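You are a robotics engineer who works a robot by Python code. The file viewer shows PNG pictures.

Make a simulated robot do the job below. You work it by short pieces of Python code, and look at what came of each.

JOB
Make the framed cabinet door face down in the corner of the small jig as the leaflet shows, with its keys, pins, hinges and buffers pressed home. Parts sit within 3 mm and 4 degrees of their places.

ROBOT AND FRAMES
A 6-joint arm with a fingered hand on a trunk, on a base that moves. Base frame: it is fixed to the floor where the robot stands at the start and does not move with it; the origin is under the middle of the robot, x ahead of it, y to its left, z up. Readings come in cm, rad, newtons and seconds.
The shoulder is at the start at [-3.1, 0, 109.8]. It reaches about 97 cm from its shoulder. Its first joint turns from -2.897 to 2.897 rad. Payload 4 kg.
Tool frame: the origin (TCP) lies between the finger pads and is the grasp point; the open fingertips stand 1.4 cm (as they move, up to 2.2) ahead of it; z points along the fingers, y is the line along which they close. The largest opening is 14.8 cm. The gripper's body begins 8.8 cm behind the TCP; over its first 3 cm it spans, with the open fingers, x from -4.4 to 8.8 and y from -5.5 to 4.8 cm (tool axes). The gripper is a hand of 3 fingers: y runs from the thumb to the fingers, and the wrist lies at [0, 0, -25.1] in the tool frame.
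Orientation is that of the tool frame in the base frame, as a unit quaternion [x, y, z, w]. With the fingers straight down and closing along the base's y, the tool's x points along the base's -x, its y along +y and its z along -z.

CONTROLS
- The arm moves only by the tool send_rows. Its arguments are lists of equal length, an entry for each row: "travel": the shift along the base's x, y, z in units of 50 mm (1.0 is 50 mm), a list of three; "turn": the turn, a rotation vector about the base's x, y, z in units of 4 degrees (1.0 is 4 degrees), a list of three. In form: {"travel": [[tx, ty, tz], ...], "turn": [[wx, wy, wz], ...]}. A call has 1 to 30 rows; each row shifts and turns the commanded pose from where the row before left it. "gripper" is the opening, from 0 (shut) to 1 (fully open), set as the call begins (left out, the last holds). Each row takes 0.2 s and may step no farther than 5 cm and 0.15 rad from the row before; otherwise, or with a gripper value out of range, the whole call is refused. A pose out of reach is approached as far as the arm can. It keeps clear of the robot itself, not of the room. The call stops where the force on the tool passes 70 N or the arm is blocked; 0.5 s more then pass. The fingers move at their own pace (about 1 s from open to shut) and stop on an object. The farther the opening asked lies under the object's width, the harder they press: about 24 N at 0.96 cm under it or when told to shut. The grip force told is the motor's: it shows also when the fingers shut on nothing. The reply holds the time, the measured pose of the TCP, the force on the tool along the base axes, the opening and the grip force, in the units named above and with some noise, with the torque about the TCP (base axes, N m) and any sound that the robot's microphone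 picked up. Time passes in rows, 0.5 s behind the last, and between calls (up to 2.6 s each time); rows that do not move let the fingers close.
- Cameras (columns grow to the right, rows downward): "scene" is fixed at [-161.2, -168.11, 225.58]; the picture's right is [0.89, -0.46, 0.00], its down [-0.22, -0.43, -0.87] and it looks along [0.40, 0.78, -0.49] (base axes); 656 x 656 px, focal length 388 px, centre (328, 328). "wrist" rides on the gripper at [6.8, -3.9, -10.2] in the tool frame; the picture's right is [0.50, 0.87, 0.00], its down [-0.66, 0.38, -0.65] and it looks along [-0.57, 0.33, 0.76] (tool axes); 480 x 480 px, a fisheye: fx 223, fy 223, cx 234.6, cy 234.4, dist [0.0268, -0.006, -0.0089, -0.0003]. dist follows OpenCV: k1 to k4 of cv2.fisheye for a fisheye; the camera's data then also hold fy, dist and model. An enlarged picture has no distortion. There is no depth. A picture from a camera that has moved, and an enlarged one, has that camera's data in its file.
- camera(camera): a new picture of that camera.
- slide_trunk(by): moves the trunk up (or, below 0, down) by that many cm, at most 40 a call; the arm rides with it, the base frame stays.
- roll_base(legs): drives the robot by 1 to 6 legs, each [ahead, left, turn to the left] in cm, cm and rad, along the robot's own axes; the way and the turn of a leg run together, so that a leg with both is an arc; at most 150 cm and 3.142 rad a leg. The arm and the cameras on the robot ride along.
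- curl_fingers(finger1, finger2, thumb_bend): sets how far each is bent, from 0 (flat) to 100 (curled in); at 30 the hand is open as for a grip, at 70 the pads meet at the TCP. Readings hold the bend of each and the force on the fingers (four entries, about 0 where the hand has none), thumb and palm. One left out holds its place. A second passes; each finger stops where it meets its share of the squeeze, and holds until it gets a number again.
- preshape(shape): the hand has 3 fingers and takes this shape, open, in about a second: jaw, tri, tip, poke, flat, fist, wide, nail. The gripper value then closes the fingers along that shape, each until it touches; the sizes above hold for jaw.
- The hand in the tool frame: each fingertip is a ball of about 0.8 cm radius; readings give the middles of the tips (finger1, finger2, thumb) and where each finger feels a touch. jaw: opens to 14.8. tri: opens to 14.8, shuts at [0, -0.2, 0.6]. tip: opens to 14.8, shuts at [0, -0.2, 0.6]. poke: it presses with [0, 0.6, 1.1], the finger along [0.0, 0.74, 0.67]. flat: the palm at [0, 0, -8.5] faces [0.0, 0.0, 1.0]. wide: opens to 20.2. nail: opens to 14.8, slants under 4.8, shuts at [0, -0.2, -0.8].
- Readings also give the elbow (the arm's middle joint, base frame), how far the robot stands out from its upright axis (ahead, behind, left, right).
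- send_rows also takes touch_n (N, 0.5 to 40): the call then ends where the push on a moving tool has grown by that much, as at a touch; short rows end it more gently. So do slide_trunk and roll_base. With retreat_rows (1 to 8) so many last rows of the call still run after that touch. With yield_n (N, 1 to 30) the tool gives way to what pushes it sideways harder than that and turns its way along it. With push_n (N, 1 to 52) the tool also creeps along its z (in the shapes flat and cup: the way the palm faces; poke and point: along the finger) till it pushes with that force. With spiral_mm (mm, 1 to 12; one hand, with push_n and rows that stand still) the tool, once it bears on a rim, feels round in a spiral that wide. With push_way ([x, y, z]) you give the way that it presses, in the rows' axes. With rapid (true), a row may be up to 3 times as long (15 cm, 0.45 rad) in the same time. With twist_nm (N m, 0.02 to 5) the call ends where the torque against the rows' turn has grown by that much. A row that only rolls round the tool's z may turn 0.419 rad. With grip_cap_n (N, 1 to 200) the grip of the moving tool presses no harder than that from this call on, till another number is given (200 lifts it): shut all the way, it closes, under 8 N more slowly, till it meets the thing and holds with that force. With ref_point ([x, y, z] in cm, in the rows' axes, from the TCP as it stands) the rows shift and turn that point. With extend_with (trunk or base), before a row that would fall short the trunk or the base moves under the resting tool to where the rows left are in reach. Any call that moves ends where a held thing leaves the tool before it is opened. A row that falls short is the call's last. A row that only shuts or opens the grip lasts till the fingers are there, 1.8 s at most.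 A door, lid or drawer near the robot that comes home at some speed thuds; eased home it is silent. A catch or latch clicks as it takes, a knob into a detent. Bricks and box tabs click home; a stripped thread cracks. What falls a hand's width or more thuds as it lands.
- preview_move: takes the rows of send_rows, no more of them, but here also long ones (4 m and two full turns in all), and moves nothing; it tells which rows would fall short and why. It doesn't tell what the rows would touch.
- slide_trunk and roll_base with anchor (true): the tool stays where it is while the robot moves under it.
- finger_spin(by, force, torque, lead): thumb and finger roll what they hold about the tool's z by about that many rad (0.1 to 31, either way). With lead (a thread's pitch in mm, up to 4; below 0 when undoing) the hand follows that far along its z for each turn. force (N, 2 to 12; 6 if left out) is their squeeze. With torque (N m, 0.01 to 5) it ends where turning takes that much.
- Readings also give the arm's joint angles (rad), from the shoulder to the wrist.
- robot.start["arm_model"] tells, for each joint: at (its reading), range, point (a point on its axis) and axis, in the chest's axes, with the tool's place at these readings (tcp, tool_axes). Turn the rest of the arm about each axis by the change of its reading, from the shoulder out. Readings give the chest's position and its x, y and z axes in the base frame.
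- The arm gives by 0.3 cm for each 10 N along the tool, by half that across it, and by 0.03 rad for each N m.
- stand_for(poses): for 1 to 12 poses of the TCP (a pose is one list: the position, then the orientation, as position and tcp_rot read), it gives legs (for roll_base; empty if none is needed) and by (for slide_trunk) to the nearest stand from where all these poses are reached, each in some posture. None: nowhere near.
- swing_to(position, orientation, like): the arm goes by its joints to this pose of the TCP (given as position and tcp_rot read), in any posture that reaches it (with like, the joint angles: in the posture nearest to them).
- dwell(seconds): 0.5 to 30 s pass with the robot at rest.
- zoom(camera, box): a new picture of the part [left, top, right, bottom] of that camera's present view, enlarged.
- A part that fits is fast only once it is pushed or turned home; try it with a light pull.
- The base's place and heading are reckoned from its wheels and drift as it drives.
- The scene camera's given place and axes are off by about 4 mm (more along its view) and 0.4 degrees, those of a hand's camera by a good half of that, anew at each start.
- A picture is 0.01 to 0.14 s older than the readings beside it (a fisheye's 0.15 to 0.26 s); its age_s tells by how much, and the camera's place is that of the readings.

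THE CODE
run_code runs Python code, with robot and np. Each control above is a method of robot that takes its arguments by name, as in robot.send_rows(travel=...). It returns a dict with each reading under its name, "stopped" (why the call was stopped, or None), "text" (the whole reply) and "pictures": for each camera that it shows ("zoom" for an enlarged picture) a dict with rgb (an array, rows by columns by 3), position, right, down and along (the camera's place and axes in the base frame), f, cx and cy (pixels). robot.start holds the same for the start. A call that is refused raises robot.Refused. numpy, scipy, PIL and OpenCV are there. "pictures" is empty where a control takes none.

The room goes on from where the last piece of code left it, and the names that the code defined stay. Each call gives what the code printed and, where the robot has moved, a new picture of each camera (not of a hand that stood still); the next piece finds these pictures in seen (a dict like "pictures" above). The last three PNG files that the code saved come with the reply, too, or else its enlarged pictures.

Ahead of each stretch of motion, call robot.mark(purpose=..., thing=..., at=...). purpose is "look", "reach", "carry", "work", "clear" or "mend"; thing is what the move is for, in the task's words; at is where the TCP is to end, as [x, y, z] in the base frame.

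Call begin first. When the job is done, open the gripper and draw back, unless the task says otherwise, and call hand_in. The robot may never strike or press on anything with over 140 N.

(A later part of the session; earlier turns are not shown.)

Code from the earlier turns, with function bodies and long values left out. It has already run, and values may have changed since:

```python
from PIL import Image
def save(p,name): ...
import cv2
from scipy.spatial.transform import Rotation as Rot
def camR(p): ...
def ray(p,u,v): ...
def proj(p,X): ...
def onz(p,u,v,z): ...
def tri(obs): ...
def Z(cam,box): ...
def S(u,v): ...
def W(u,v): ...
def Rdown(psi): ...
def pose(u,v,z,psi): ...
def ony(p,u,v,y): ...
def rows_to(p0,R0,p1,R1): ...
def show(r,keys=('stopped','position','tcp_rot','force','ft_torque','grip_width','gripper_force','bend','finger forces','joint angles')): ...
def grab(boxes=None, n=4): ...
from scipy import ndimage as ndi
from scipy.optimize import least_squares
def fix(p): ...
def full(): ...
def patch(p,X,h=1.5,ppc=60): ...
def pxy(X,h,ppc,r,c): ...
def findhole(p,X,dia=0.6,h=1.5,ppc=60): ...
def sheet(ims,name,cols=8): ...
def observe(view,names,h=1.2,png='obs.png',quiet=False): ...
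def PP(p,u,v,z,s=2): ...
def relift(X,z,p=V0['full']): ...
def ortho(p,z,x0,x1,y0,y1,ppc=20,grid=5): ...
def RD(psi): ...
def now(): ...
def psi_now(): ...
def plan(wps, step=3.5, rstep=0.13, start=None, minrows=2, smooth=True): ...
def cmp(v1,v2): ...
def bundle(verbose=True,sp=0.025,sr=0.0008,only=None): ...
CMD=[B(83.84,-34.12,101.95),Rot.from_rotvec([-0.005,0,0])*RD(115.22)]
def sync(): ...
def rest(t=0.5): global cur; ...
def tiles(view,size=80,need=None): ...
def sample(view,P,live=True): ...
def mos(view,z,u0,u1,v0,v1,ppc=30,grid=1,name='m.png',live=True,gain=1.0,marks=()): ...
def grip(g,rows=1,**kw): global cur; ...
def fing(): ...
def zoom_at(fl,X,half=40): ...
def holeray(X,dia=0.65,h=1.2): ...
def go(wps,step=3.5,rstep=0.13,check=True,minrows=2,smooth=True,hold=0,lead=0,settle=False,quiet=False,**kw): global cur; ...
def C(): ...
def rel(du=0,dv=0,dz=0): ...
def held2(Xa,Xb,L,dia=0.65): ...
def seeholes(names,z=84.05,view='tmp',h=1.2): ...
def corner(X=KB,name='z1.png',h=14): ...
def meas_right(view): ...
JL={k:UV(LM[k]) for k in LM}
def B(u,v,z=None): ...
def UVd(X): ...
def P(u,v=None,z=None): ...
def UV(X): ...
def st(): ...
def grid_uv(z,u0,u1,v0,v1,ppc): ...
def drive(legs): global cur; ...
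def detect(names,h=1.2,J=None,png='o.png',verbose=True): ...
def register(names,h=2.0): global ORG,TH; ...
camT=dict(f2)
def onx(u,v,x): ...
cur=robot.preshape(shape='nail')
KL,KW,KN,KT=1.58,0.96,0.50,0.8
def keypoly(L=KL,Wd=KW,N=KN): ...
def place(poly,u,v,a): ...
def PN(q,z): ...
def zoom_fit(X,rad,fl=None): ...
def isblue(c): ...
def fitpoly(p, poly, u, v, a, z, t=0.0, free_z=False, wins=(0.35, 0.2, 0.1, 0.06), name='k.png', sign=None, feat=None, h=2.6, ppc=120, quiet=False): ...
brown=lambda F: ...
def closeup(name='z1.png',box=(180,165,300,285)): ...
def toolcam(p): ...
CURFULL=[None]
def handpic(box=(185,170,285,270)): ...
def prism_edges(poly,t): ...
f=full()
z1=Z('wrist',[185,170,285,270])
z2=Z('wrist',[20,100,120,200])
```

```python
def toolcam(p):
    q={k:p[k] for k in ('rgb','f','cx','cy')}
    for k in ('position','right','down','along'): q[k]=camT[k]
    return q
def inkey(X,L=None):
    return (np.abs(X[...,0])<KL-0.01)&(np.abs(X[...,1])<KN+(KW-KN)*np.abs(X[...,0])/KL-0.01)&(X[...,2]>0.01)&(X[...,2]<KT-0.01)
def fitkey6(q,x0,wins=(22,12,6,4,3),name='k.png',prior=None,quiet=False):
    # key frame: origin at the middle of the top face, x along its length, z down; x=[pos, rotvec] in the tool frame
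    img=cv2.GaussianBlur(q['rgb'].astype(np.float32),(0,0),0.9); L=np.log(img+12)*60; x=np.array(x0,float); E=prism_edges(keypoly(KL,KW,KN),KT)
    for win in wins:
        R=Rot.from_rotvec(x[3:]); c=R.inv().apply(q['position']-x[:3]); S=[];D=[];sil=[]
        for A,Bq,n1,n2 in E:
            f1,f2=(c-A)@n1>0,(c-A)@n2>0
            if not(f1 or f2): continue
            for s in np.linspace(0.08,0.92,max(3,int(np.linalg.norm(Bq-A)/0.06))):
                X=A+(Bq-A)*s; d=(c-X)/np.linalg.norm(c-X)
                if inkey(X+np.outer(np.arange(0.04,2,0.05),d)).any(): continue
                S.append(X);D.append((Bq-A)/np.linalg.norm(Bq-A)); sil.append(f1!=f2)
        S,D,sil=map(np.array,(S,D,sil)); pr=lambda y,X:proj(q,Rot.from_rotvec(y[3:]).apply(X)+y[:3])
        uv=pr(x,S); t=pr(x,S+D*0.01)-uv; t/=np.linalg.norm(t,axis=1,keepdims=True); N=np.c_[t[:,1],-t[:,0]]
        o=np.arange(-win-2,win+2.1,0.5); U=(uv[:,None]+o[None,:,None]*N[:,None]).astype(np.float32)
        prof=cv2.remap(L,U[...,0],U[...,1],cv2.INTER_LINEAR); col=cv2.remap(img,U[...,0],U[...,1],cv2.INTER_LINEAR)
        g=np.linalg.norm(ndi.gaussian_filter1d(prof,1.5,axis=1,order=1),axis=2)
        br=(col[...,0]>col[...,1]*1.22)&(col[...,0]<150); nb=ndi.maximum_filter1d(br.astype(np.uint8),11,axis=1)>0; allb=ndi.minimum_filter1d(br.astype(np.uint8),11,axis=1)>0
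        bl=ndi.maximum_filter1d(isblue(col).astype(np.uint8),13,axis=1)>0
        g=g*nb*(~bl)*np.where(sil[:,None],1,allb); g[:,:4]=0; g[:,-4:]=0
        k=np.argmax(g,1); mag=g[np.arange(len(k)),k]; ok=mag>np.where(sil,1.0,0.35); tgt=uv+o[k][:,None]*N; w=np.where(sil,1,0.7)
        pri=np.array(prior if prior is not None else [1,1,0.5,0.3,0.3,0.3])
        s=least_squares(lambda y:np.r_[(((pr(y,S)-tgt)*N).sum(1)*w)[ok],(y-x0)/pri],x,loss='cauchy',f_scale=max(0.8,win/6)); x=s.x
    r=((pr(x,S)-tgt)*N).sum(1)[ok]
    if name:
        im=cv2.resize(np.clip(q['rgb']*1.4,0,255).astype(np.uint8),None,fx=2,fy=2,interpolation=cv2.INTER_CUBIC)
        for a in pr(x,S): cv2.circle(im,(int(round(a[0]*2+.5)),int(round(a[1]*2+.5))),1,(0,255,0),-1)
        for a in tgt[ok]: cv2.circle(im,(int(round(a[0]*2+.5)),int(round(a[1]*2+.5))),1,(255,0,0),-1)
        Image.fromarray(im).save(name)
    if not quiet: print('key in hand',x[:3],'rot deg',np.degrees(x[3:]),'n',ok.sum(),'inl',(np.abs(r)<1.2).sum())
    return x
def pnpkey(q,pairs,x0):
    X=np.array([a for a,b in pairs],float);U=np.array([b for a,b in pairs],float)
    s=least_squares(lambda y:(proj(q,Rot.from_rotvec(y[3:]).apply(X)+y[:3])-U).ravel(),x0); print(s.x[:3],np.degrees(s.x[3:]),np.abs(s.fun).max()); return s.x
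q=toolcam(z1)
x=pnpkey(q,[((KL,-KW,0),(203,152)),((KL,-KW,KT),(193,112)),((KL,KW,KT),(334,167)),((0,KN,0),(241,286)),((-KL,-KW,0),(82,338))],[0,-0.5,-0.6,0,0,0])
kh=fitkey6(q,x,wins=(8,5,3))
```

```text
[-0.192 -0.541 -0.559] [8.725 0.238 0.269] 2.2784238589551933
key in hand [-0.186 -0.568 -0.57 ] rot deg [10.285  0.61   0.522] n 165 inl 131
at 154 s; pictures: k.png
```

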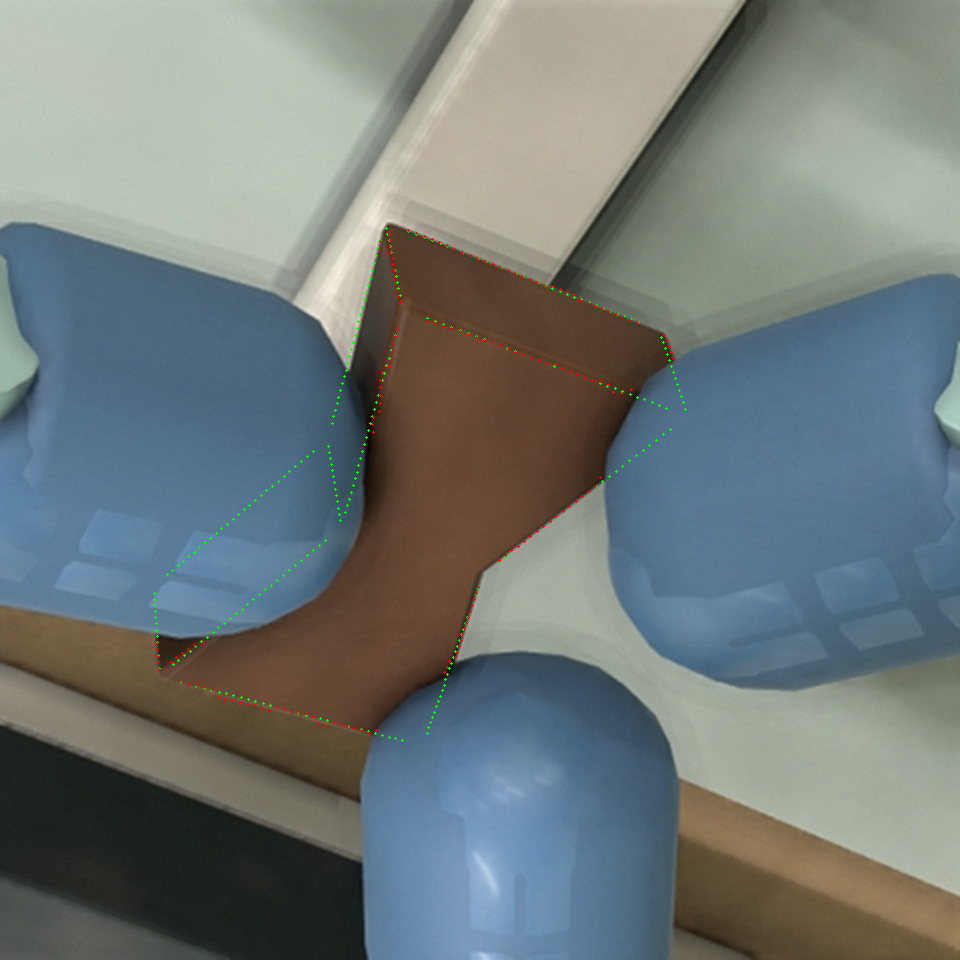

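```python
SOCK={'FL':(69.0,-0.43,135.0),'NL':(48.95,-0.47,45.0),'FR':(69.01,-34.9,45.0),'NR':(48.95,-34.95,135.0)}
def keypose(u,v,a,zb,kh):
    # tool pose that puts the key level, its axis along a (deg), its underside at zb
    Rk=RD(a-90); Rt=Rk*Rot.from_rotvec(kh[3:]).inv(); top=P(u,v,zb+KT)
    return top-Rt.apply(kh[:3]),Rt
u,v,a=SOCK['FL']; pt,Rt=keypose(u,v,a,86.0,kh); print(UV(pt))
go([(P(52.5,11.5,89.0),RD(3)),(P(62,2.5,89.3),RD(28)),(pt,Rt)],step=2.6,settle=True); fing()
q,z=handpic(); q=toolcam(z); kh2=fitkey6(q,kh,wins=(12,6,4,3))
mos('V23',84.08,63,75,-7,5,ppc=70,gain=1.2);
d=detect(['La','Lb','Ba','Bb','fL','fR'])
```

```text
[69.335  0.168 86.338]
t 156.7 uvz [69.287  0.485 86.42 ] psi 45.75 tz [ 0.137  0.118 -0.984] F [-0.004 -0.081  0.08 ] T [ 0.026 -0.025 -0.03 ] w 1.8 g 3.2 stop: None []
 ff [2.0, 1.6, 0.0, 0.0, 3.3, 0.0] tips [[1.21, 0.85, -0.81], [-1.19, 0.82, -1.03], [0.0, -1.75, -0.81]] bend [72.0, 72.0, 58.0] touch [[1.1, 0.29, -0.28], [-0.96, 0.23, -0.32], [0.13, -1.26, -0.16]]
key in hand [-0.179 -0.552 -0.523] rot deg [10.149 -1.014  0.455] n 180 inl 120
  La off [-0.195  0.006] d 0.660
  Bb off [-0.179  0.09 ] d 0.653
  fL off [-0.204  0.005] d 0.680
  fR off [-0.198  0.055] d 0.667
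at 157 s; pictures: scene, wrist, k.png, m.png, o.png
```

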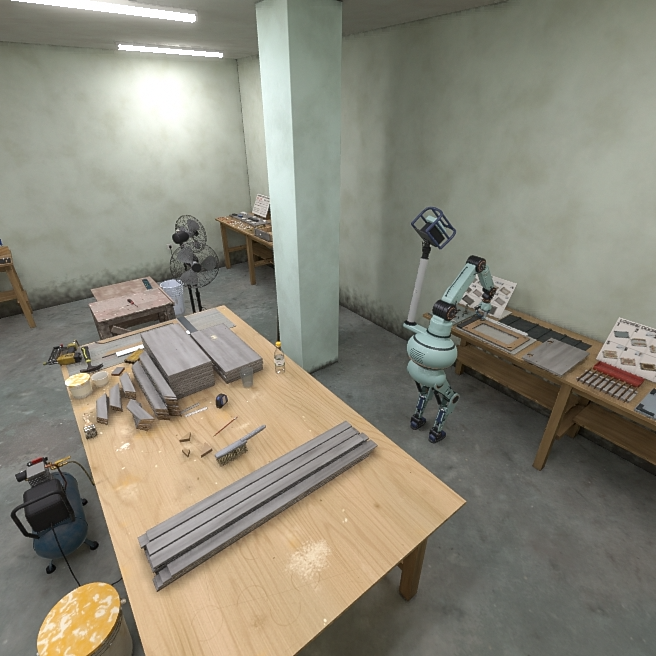

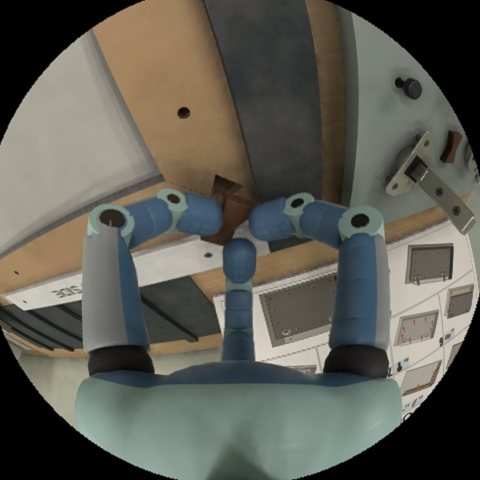

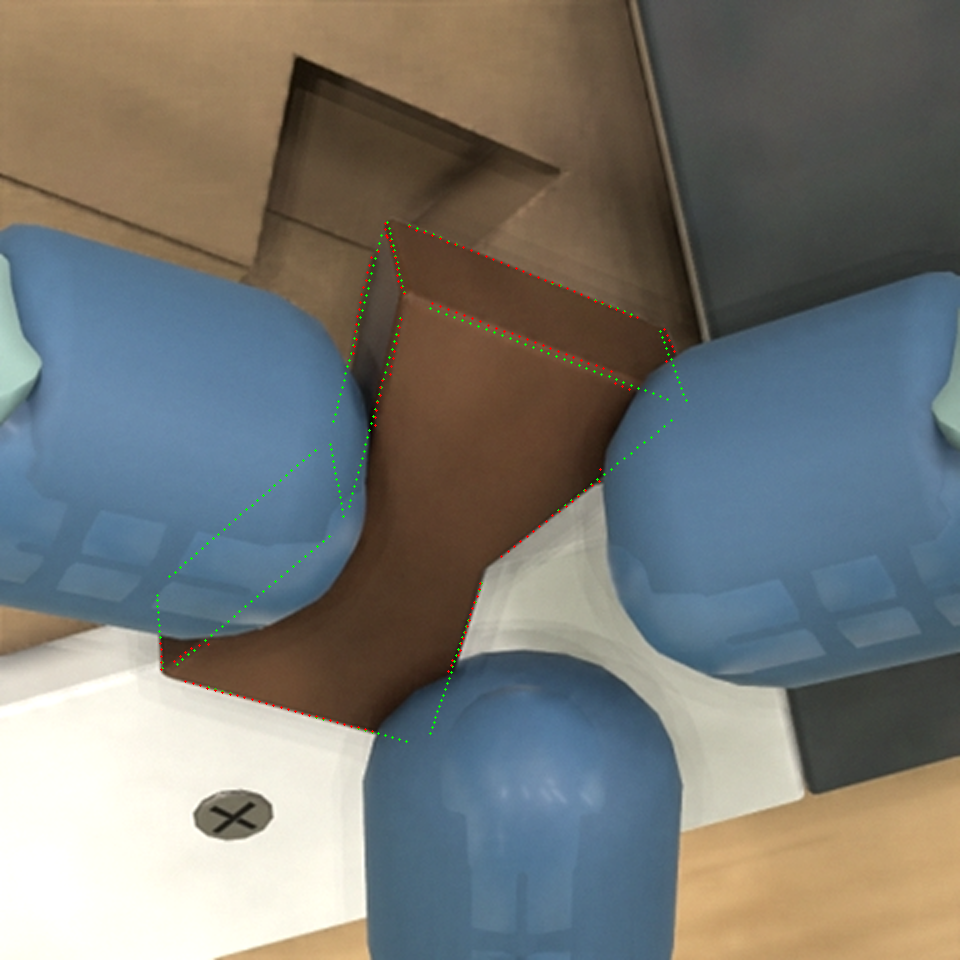

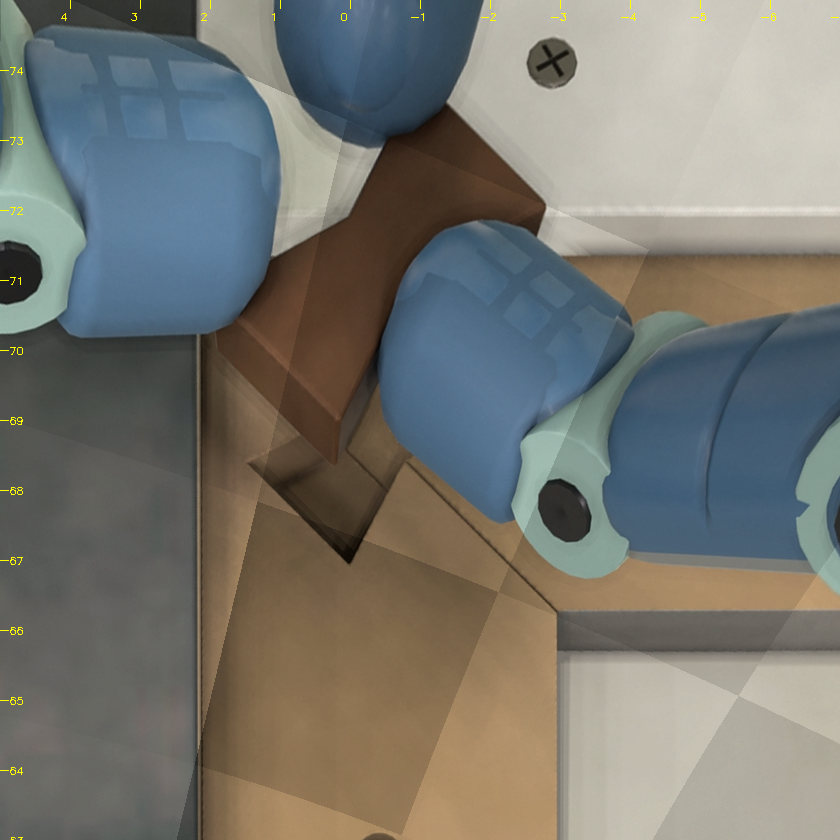

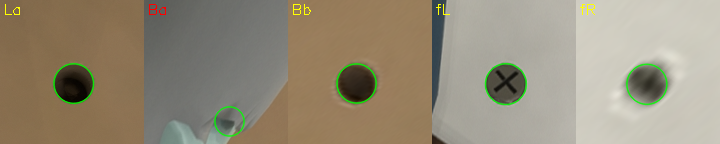

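```python
def locate(names,J=None,png=None,h=1.0,verbose=True):
    # true tool pose from holes seen now (mount rigid, small hidden error of the arm)
    J=J or JL; d=detect(names,h,J,png,False); ns=list(d)
    z=fix(d[ns[0]]['z']); Rc=camR(z); pc=z['position']
    dirs=np.array([(d[n]['X']-pc)@Rc for n in ns]); dirs/=np.linalg.norm(dirs,axis=1,keepdims=True); X=np.array([P(J[n]) for n in ns])
    def res(y):
        c=(X-pc-y[:3])@(Rot.from_rotvec(y[3:]).as_matrix()@Rc); ds=np.linalg.norm(c,axis=1,keepdims=True); e=(c/ds-dirs)*ds
        return np.r_[(e/0.02).ravel(),y[:3]/0.2,y[3:]/0.004]
    s=least_squares(res,np.zeros(6),loss='soft_l1',f_scale=2); y=s.x
    Rc2=Rot.from_rotvec(y[3:]).as_matrix()@Rc; Rt=Rot.from_matrix(Rc2@camR(camT).T); pt=pc+y[:3]-Rt.apply(camT['position'])
    if verbose: print('located on',ns,'true-read',UVd(pt-now()[0]),'true-cmd',UVd(pt-CMD[0]),'rot',np.degrees(UVd((Rt*CMD[1].inv()).as_rotvec())),'res %.3f'%(np.abs(s.fun[:3*len(ns)]).max()*0.02))
    return pt,Rt
def keystate(kh,names):
    pt,Rt=locate(names); Rk=Rt*Rot.from_rotvec(kh[3:]); bot=pt+Rt.apply(kh[:3])+Rk.apply([0,0,KT]); ax=UVd(Rk.apply([1,0,0]))
    print('key underside at',UV(bot),'axis %.2f'%(np.degrees(np.arctan2(ax[1],ax[0]))%180),'tilt',np.degrees(UVd(Rk.apply([0,0,1]))[:2])); return pt,Rt
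def correct(pt,Rt,ptg,Rtg):
    # command that brings the true pose (pt,Rt) to (ptg,Rtg)
    return CMD[0]+(ptg-pt),Rtg*Rt.inv()*CMD[1]
kh=(kh+kh2)/2
NS=['La','Ba','Bb','fL','fR']
pt,Rt=keystate(kh,NS)
ptg,Rtg=keypose(69.02,-0.43,135,84.35,kh)
go([correct(pt,Rt,ptg,Rtg)],step=0.6,touch_n=3,settle=True); fing()
pt,Rt=keystate(kh,NS); closeup()
```

```text
located on ['La', 'Bb', 'fL', 'fR'] true-read [-0.055  0.046  0.008] true-cmd [-0.103  0.363  0.09 ] rot [-0.282  0.088  0.048] res 0.014
key underside at [68.912 -0.065 86.071] axis 135.01 tilt [ 0.536 -0.804]
t 158.6 uvz [69.418 -0.148 84.8  ] psi 45.50 tz [ 0.127  0.134 -0.983] F [ 0.18  -0.245 -0.27 ] T [0. 0. 0.] w 1.8 g 3.7 stop: None []
 ff [2.0, 1.7, 0.1, 0.0, 3.3, 0.0] tips [[1.21, 0.85, -0.81], [-1.19, 0.82, -1.03], [0.0, -1.75, -0.81]] bend [72.0, 72.0, 58.0] touch [[1.12, 0.29, -0.29], [-1.01, 0.22, -0.31], [0.11, -1.31, -0.09]]
located on ['La', 'Bb', 'fL'] true-read [ 0.001  0.232 -0.078] true-cmd [-0.027  0.286  0.099] rot [-0.13  -0.062  0.014] res 0.010
key underside at [69.096 -0.506 84.357] axis 134.96 tilt [0.15  0.151]
at 159 s; pictures: scene, wrist, z1.png
```

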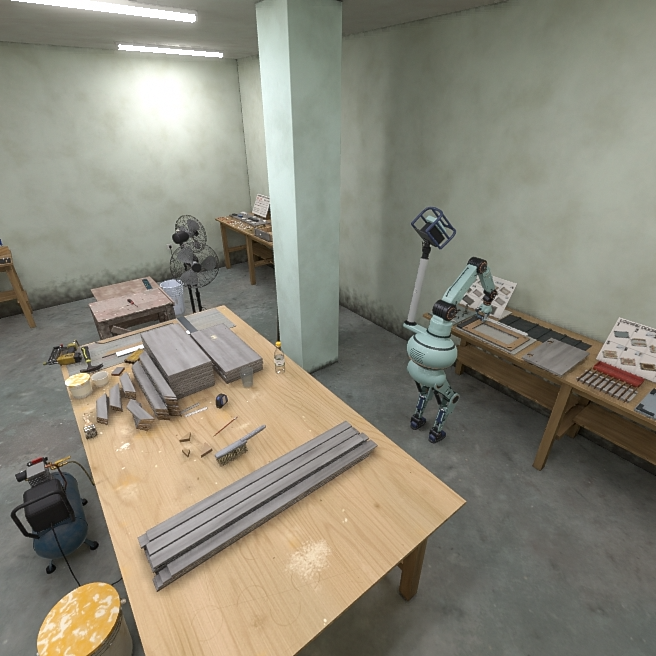

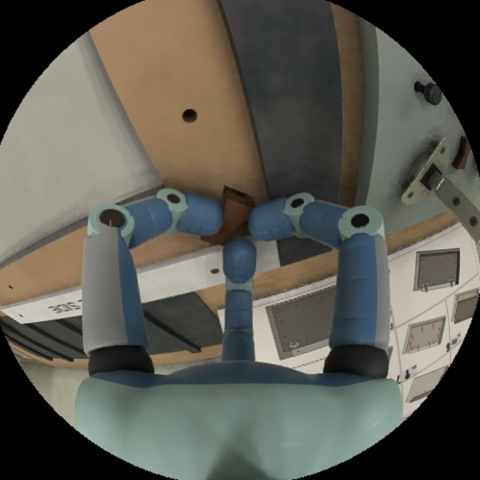

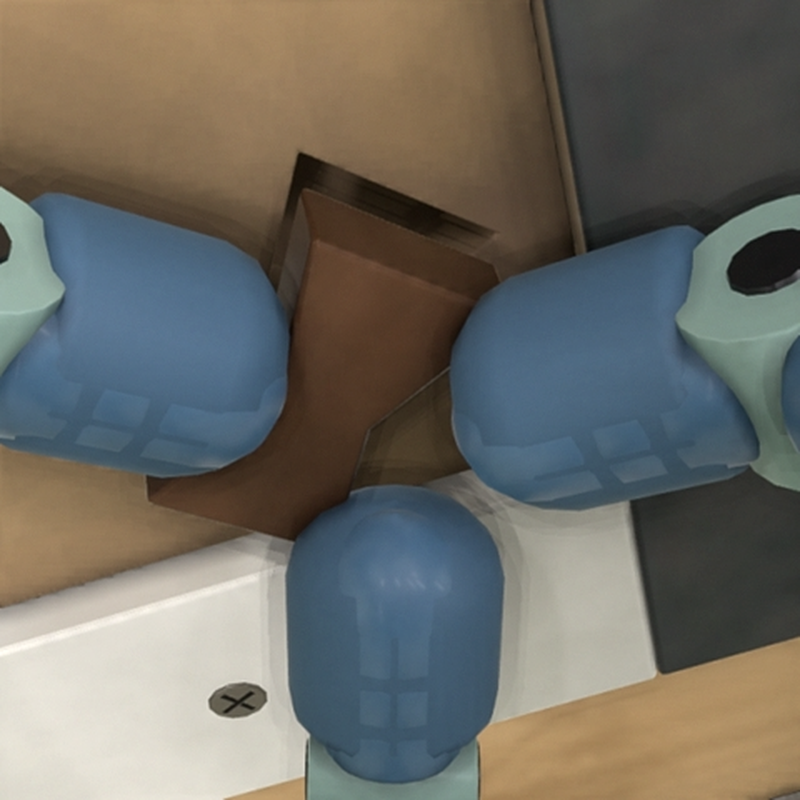

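```python
ptg,Rtg=keypose(69.02,-0.42,135,84.15,kh)
go([correct(pt,Rt,ptg,Rtg)],step=0.15,touch_n=2,quiet=True)
if not cur['stopped']: go([rel(0,0,-0.45)],step=0.1,touch_n=2,settle=True)
else: rest(); st()
fing()
q,z=handpic(); q=toolcam(z); kh2=fitkey6(q,kh,wins=(12,6,4,3))
pt,Rt=keystate(kh2,NS); closeup()
```

```text
t 161.8 uvz [69.323  0.001 84.35 ] psi 45.53 tz [ 0.12   0.129 -0.984] F [0.263 0.105 0.2  ] T [ 0.014 -0.033 -0.03 ] w 1.74 g 3.7 stop: stopped in row 7: the force on the tool changed by as much as was asked; the commanded pose now lies on the row's line, as far along as the tool got []
 ff [1.8, 1.6, 0.0, 0.0, 3.5, 0.1] tips [[1.19, 0.9, -0.9], [-0.99, 0.86, -0.99], [0.0, -1.75, -0.81]] bend [72.0, 72.0, 58.0] touch [[1.13, 0.24, -0.28], [-1.02, 0.21, -0.29], [-0.04, -1.26, -0.04]]
key in hand [-0.161 -0.526 -0.524] rot deg [10.26  -1.288  0.557] n 179 inl 121
located on ['La', 'Bb', 'fL'] true-read [-0.007  0.128 -0.037] true-cmd [-0.054  0.243 -0.057] rot [-0.39   0.166 -0.039] res 0.008
key underside at [69.012 -0.433 83.939] axis 134.79 tilt [ 0.503 -1.049]
at 162 s; pictures: scene, wrist, k.png, z1.png
```

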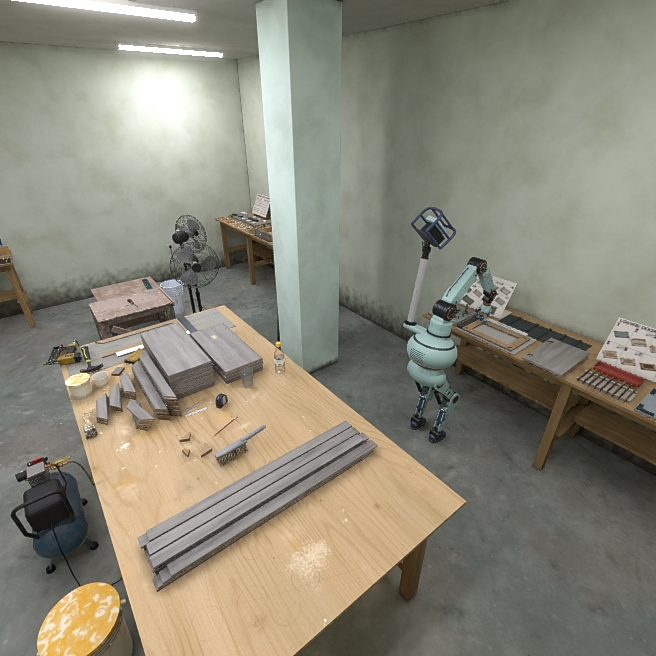

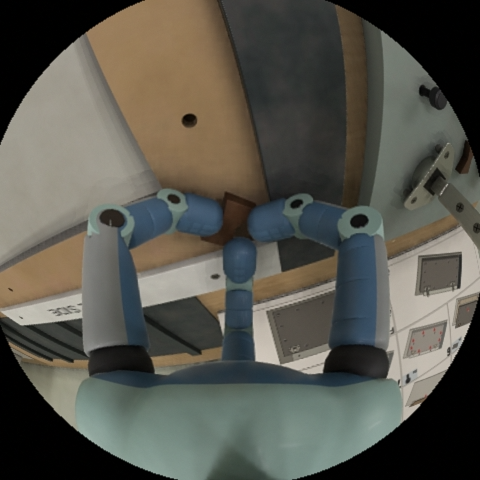

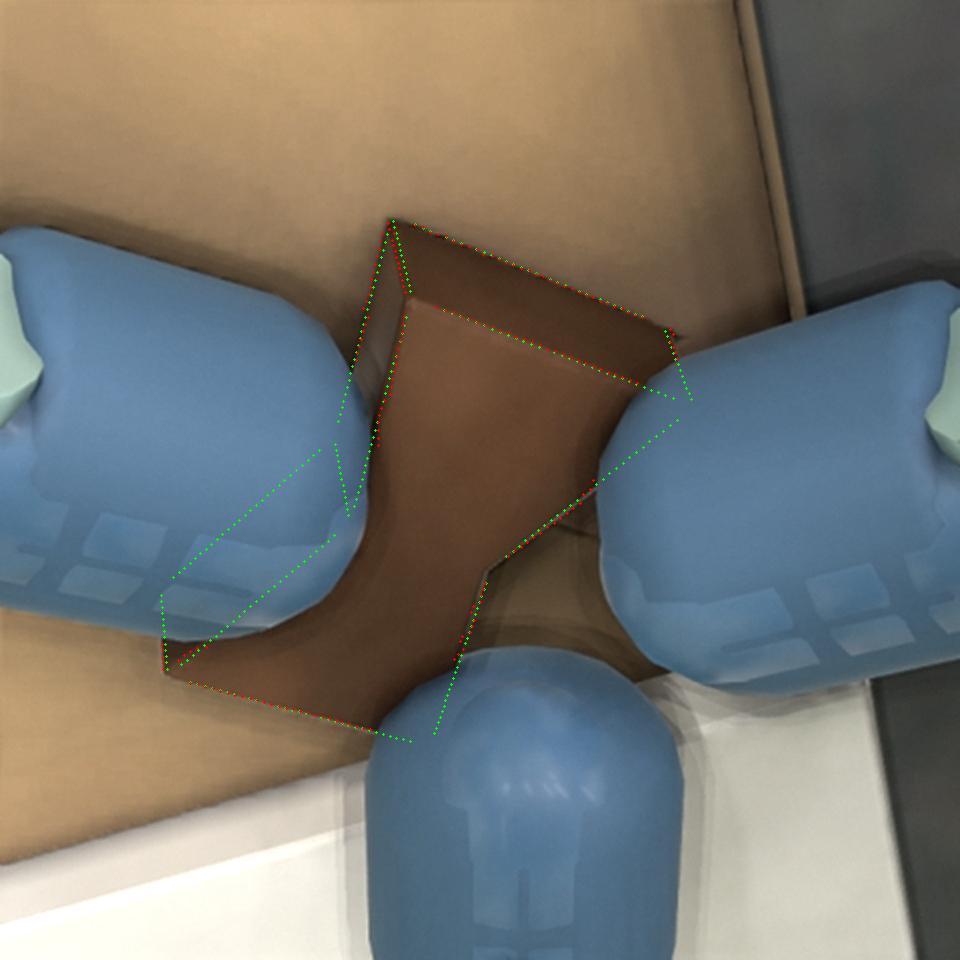

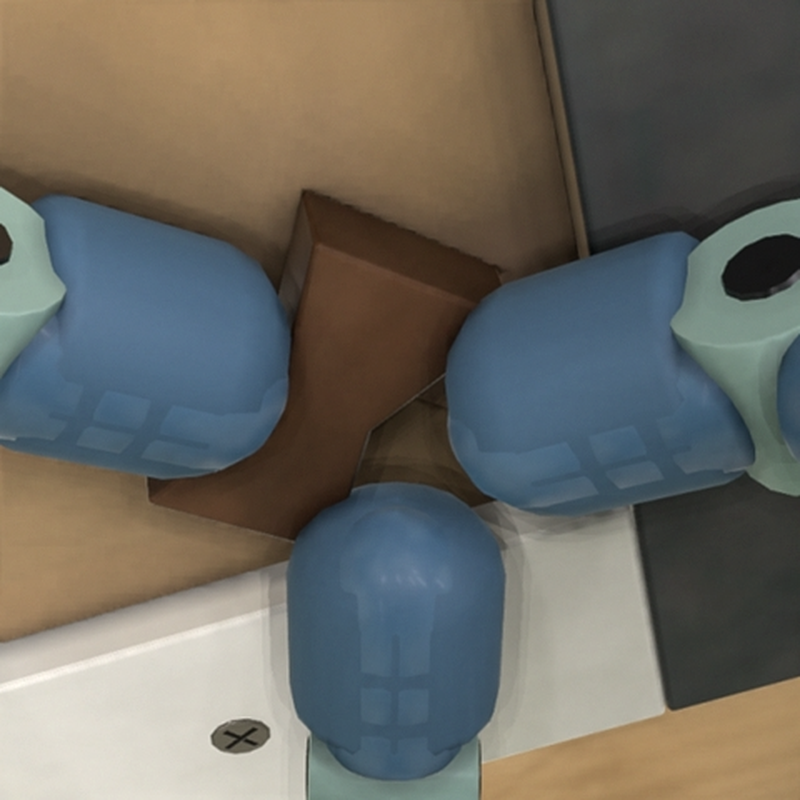

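```python
grip(0.215); rest(); fing(); closeup()
```

```text
t 162.8 uvz [69.311 -0.007 84.38 ] psi 45.53 tz [ 0.12   0.129 -0.984] F [0.314 0.107 0.4  ] T [-0.001  0.051  0.   ] w 3.14 g 0.1 stop: None []
 ff [0.2, 0.1, 0.0, 0.0, 0.6, 0.0] tips [[1.99, 1.2, -0.81], [-2.13, 1.2, -0.79], [-0.01, -2.4, -0.78]] bend [66.0, 66.0, 54.0]
 ff [0.1, 0.1, 0.0, 0.1, 0.5, 0.1] tips [[1.99, 1.2, -0.81], [-2.13, 1.2, -0.79], [-0.01, -2.4, -0.78]] bend [66.0, 66.0, 54.0] touch [None, None, [0.04, -2.51, -0.09]]
at 163 s; pictures: scene, wrist, z1.png
```

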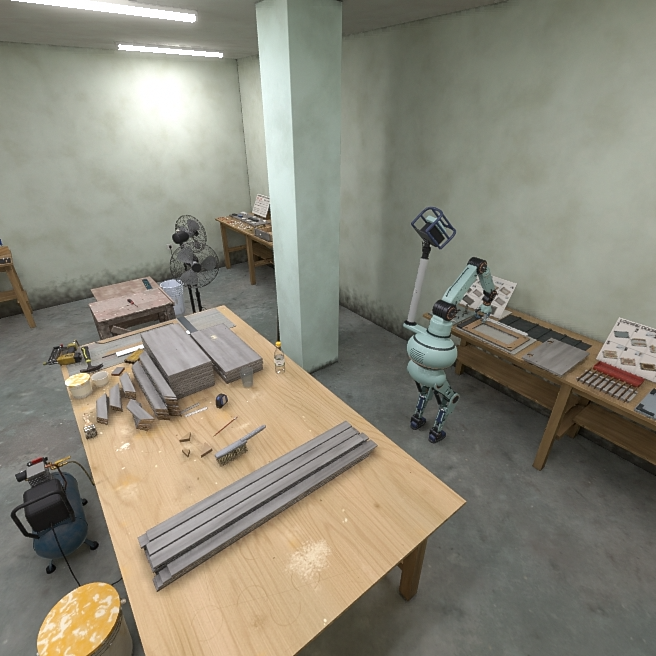

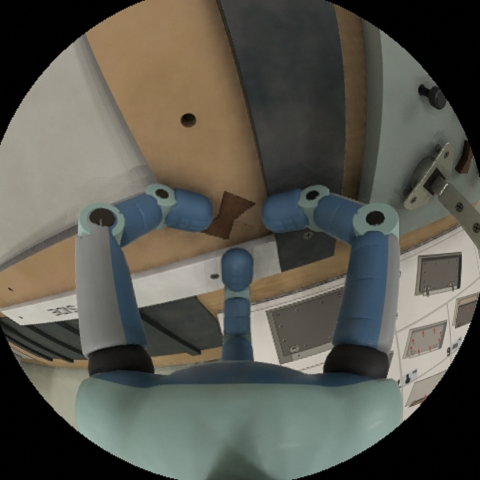

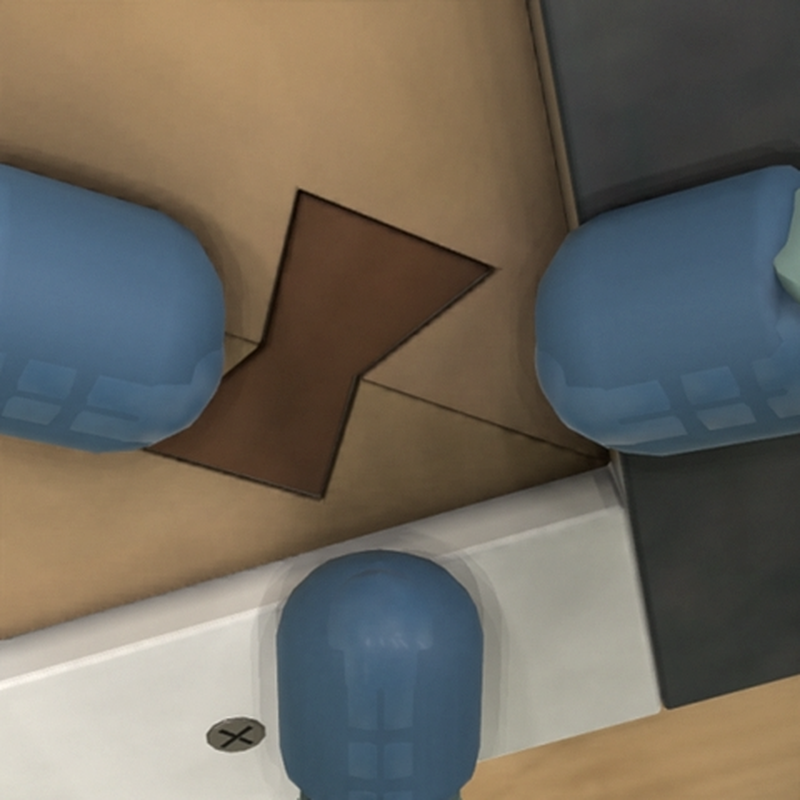

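```python
robot.mark(purpose='work',thing='key',at=P(69.4,0,84.3).tolist())
pt,Rt=locate(NS)
tip=np.array([0,-0.75,-0.8])
tgt=P(69.02,-0.43,84.08+0.75+0.45)-Rt.apply(tip)
go([rel(0,0,0.5),(CMD[0]+(tgt-pt),CMD[1])],step=0.25,gripper=0.0,hold=2,grip_cap_n=5); fing()
go([rel(0,0,-0.8)],step=0.15,touch_n=2); fing()
def press(F,rows=5,way=(0,0,-1)):
    global cur
    cur=robot.send_rows(travel=[[0,0,0]]*rows,turn=[[0,0,0]]*rows,push_n=F,push_way=list(way)); 
    f=abs(np.array(cur.get('mean force',cur['force']))@np.array(way)); w=np.array(way,float)
    CMD[0]=CMD[0]+w*((now()[0]-CMD[0])@w+0.03*abs(np.array(cur['force'])@w)); st(); fing()
    print([l for l in cur['text'].split('\n') if l.split(':')[0] not in KNOWN])
KNOWN={'time_s','position','tcp_rot','force','mean force','ft_torque','grip_width','gripper_force','shape','bend','finger forces','fingertips','touch','joint angles','elbow',"joints allow a turn about the tool's z of",'trunk travel left (down, up)','robot x, y, heading','stands out','chest position','chest axes'}
press(12)
closeup()
```

```text
located on ['La', 'Bb', 'fL'] true-read [ 0.031  0.179 -0.041] true-cmd [-0.028  0.286 -0.041] rot [-0.394  0.164 -0.009] res 0.008
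t 165.2 uvz [69.659  0.063 84.52 ] psi 45.53 tz [ 0.12   0.129 -0.984] F [ 0.283  0.163 -0.23 ] T [-0.04   0.058  0.01 ] w 0.01 g 5.3 stop: None []
 ff [0.1, 0.0, 0.1, 0.0, 0.1, 0.0] tips [[0.55, 0.44, -0.68], [-0.65, 0.36, -0.7], [-0.03, -0.69, -0.71]] bend [74.0, 74.0, 64.0] touch None
t 166.8 uvz [69.516  0.058 84.13 ] psi 45.53 tz [ 0.12   0.129 -0.984] F [-1.037 -0.12   0.2  ] T [-0.03   0.005  0.01 ] w 0.01 g 5.1 stop: stopped in row 6: the force on the tool changed by as much as was asked; the commanded pose now lies on the row's line, as far along as the tool got []
 ff [0.0, 0.0, 0.1, 0.0, 0.1, 0.0] tips [[0.55, 0.44, -0.68], [-0.71, 0.35, -0.69], [-0.03, -0.69, -0.71]] bend [74.0, 74.0, 64.0] touch None
t 167.9 uvz [69.459  0.078 84.15 ] psi 45.53 tz [ 0.128  0.127 -0.984] F [-0.653  0.381  9.94 ] T [ 0.021 -0.054  0.01 ] w 0.01 g 5.5 stop: None []
 ff [0.1, 16.5, 0.0, 0.0, 0.1, 0.0] tips [[0.55, 0.44, -0.68], [-0.71, 0.35, -0.69], [0.02, -0.77, -0.82]] bend [74.0, 74.0, 64.0] touch [None, [-0.85, 0.44, -0.49], None]
[]
at 168 s; pictures: scene, wrist, z1.png
```

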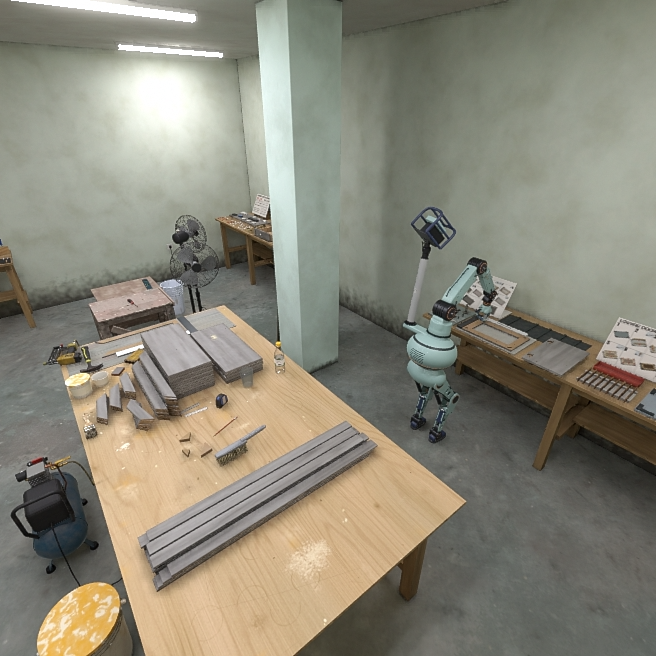

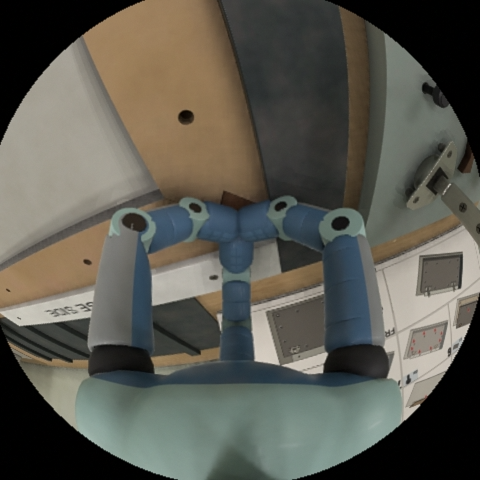

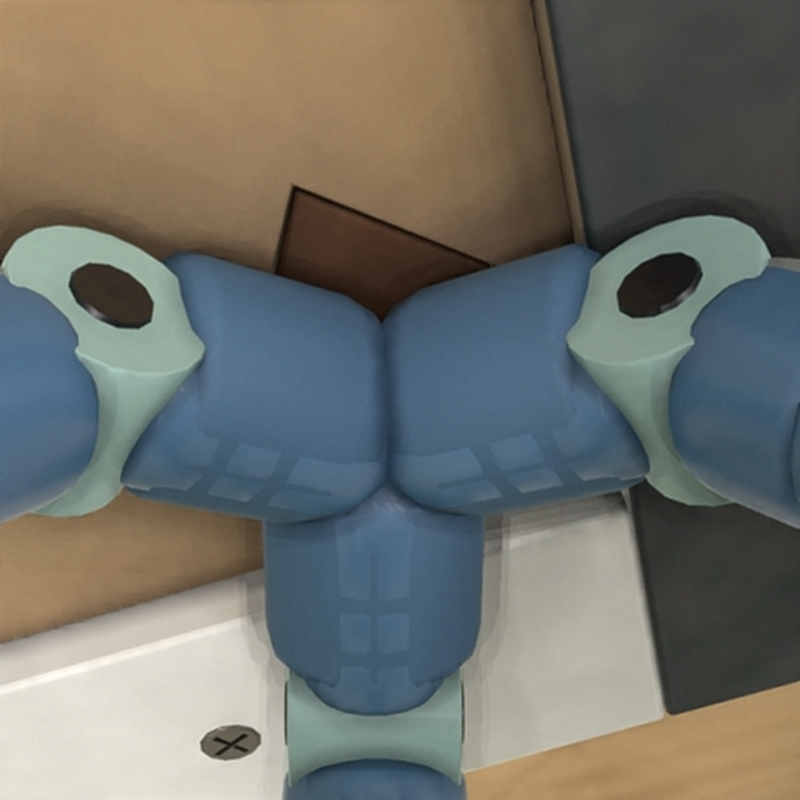

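```python
go([(CMD[0]+[0,0,2.6],RD(45))],step=1.0,gripper=0.215); fing()
cur=robot.curl_fingers(thumb_bend=70); st(); fing()
closeup(box=(140,140,340,340))
```

```text
t 169.4 uvz [69.589  0.014 86.14 ] psi 44.96 tz [ 0.004 -0.005 -1.   ] F [ 0.028 -0.411  1.3  ] T [-0.02   0.004 -0.03 ] w 3.13 g 0.0 stop: None []
 ff [0.0, 0.0, 0.1, 0.0, 0.0, 0.0] tips [[2.01, 1.18, -0.75], [-2.12, 1.12, -0.79], [0.03, -2.4, -0.82]] bend [66.0, 66.0, 54.0] touch None
t 170.7 uvz [69.627 -0.003 86.16 ] psi 44.96 tz [ 0.004 -0.005 -1.   ] F [ 0.211  0.044 -0.02 ] T [0.002 0.01  0.   ] w 2.15 g 0.0 stop: None []
 ff [0.0, 0.0, 0.1, 0.0, 0.0, 0.1] tips [[2.01, 1.18, -0.75], [-2.12, 1.12, -0.79], [-0.03, -1.77, -0.15]] bend [66.0, 66.0, 62.0] touch None
at 171 s; pictures: scene, wrist, z1.png
```

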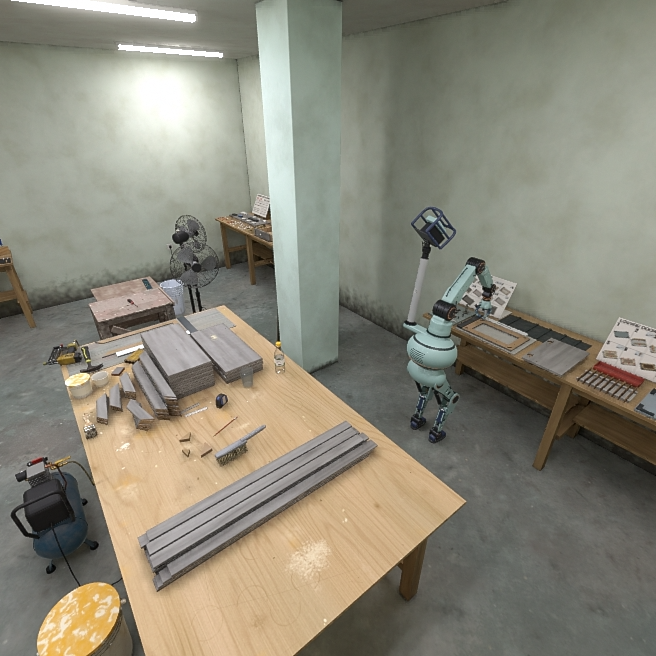

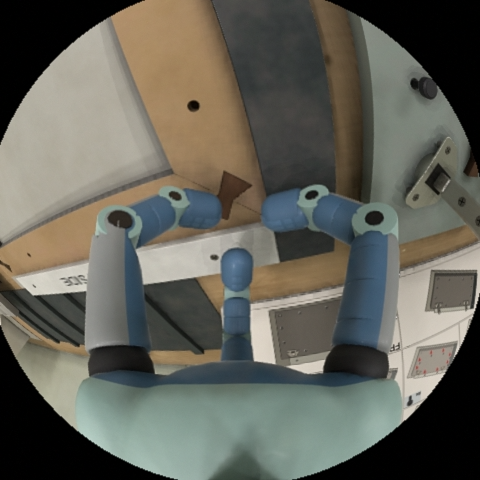

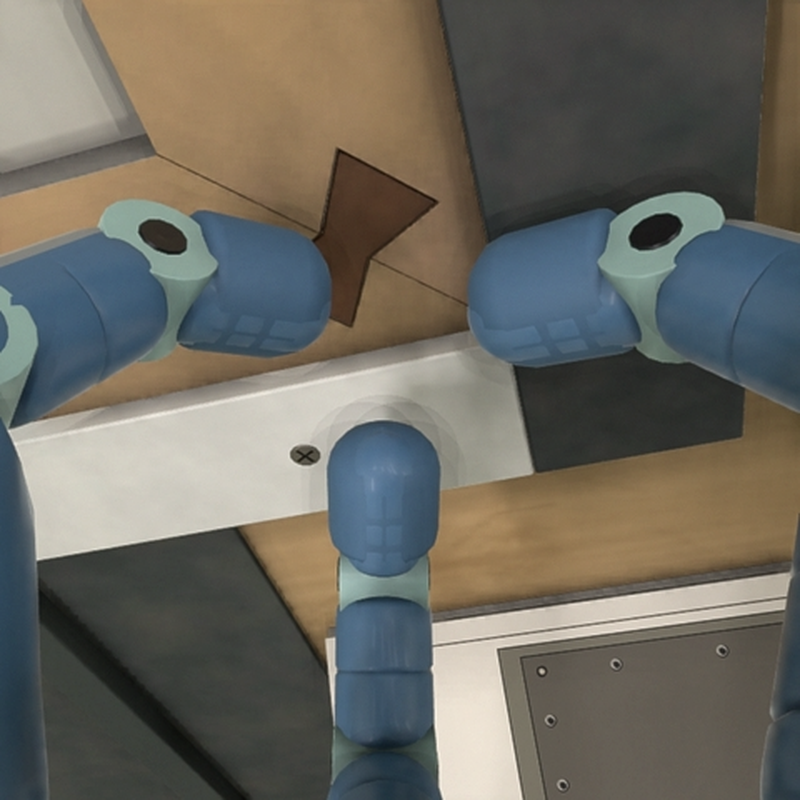

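```python
rest(1.5); st(); fing()
```

```text
t 172.2 uvz [69.627 -0.003 86.15 ] psi 44.96 tz [ 0.004 -0.005 -1.   ] F [-0.107  0.029  0.1  ] T [-0.01   0.002 -0.03 ] w 0.98 g 0.1 stop: None []
 ff [0.0, 0.0, 0.0, 0.0, 0.1, 0.0] tips [[2.01, 1.18, -0.75], [-2.12, 1.12, -0.79], [-0.01, -0.06, -0.35]] bend [66.0, 66.0, 70.0] touch None
at 172 s; pictures: scene, wrist
```

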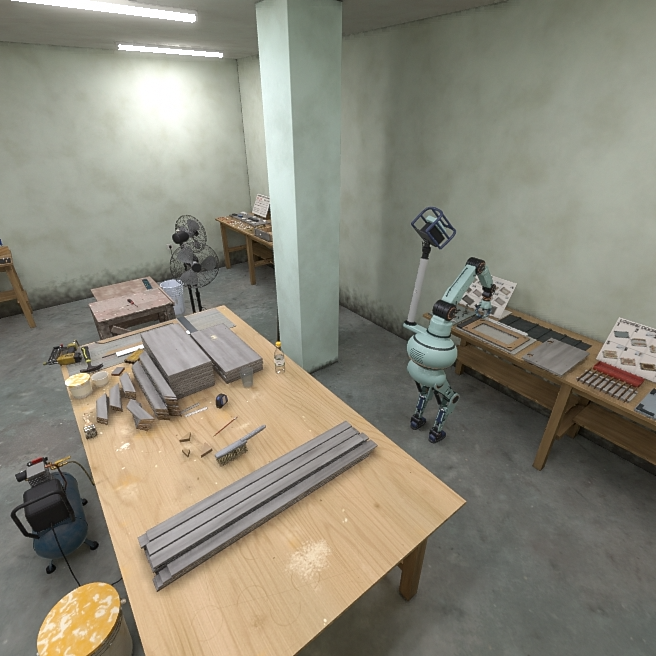

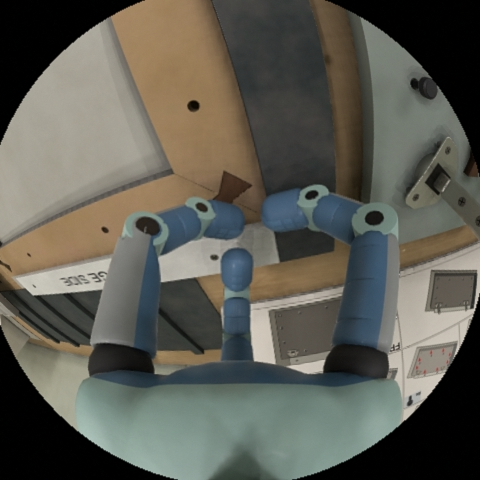

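```python
go([rel(-0.8,-0.8,2.0)],step=1.5,quiet=True)
cur=robot.preshape(shape='poke'); rest(); st(); fing()
u_,v_=proj(seen['scene'],now()[0]); a=Z('scene',[u_-15,v_-20,u_+15,v_+10]); save(a,'z2.png')
```

```text
t 175.2 uvz [68.843 -0.696 88.1  ] psi 44.96 tz [ 0.004 -0.005 -1.   ] F [ 0.008 -0.184 -0.48 ] T [0.005 0.03  0.   ] w 0.0 g 0.0 stop: None []
 ff [0.0, 0.1, 0.0, 0.1, 0.1, 0.1] tips [[1.69, 0.9, -3.28], [-1.65, 1.02, -3.17], [-0.09, 0.09, 0.64]] bend [78.0, 78.0, 91.0] touch None
at 175 s; pictures: scene, wrist, z2.png
```

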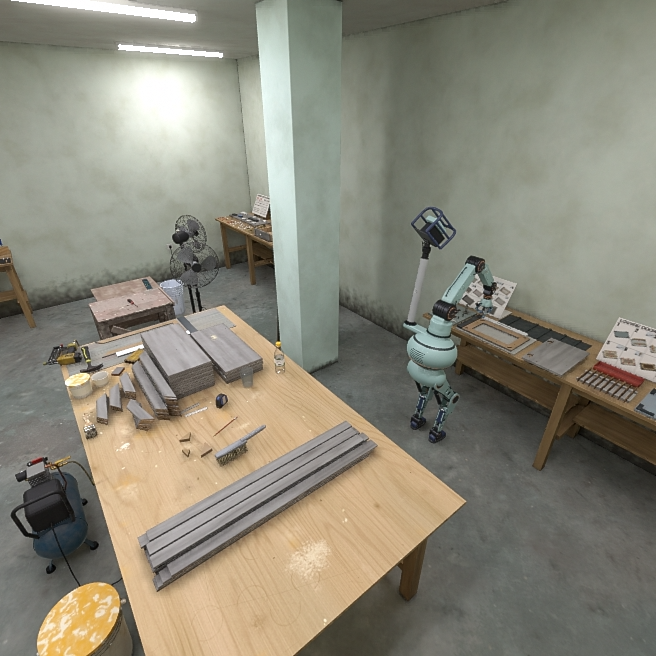

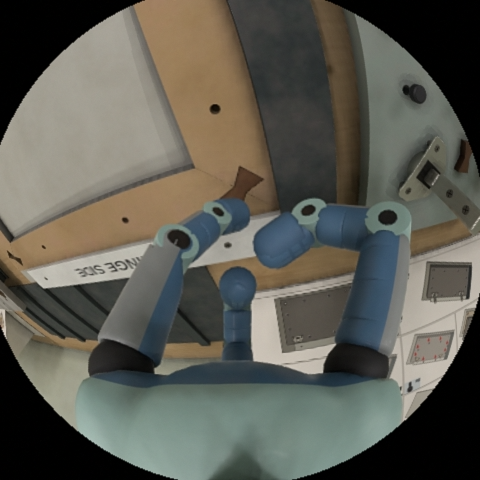

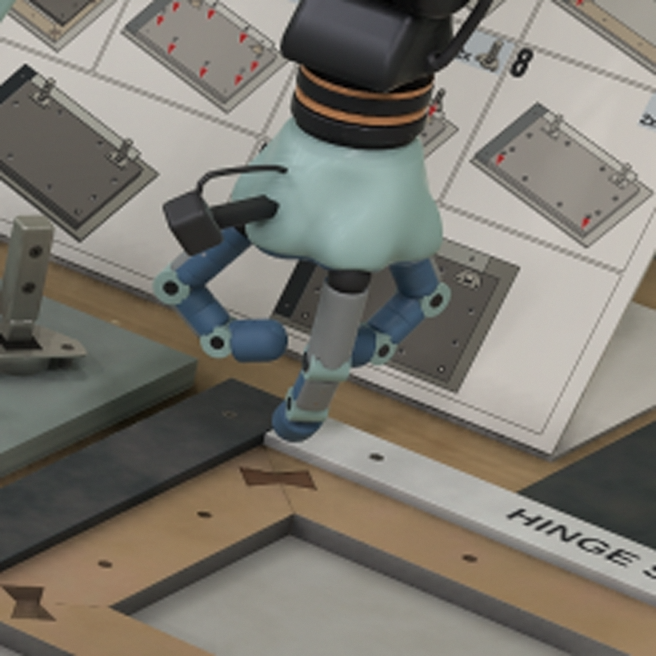

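```python
pt,Rt=locate(NS)
tip=np.array([0,0.1,1.45])
tgt=P(69.02,-0.43,84.08+0.5)-Rt.apply(tip)
go([(CMD[0]+(tgt-pt),CMD[1])],step=1.0,quiet=True)
go([rel(0,0,-0.9)],step=0.15,touch_n=2.5); fing()
press(15,rows=6)
```

```text
located on ['La', 'Ba', 'Bb', 'fL', 'fR'] true-read [-0.01   0.117 -0.049] true-cmd [-0.028  0.311 -0.339] rot [-0.203 -0.045 -0.065] res 0.015
t 178.2 uvz [68.917 -0.567 85.47 ] psi 44.96 tz [ 0.004 -0.005 -1.   ] F [-1.818  0.629  0.6  ] T [-0.028  0.015  0.03 ] w 0.0 g 0.0 stop: stopped in row 7: the force on the tool changed by as much as was asked; the commanded pose now lies on the row's line, as far along as the tool got []
 ff [0.0, 0.0, 0.0, 0.1, 0.5, 0.0] tips [[1.69, 0.9, -3.28], [-1.65, 1.02, -3.17], [-0.09, 0.09, 0.64]] bend [78.0, 78.0, 91.0] touch [None, None, [0.23, 0.15, 1.52]]
t 179.8 uvz [68.736 -0.727 85.37 ] psi 44.97 tz [ 0.006 -0.001 -1.   ] F [-3.166 -2.939 12.41 ] T [ 0.005 -0.031 -0.02 ] w 0.0 g 0.0 stop: None []
 ff [0.0, 0.1, 0.1, 0.0, 16.2, 0.0] tips [[1.69, 0.9, -3.28], [-1.65, 1.02, -3.17], [-0.05, 0.2, 0.44]] bend [78.0, 78.0, 92.0] touch [None, None, [0.09, 0.42, 1.49]]
[]
at 180 s; pictures: scene, wrist, 1057_zoom.png, 1058_zoom.png, 1059_zoom.png
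```

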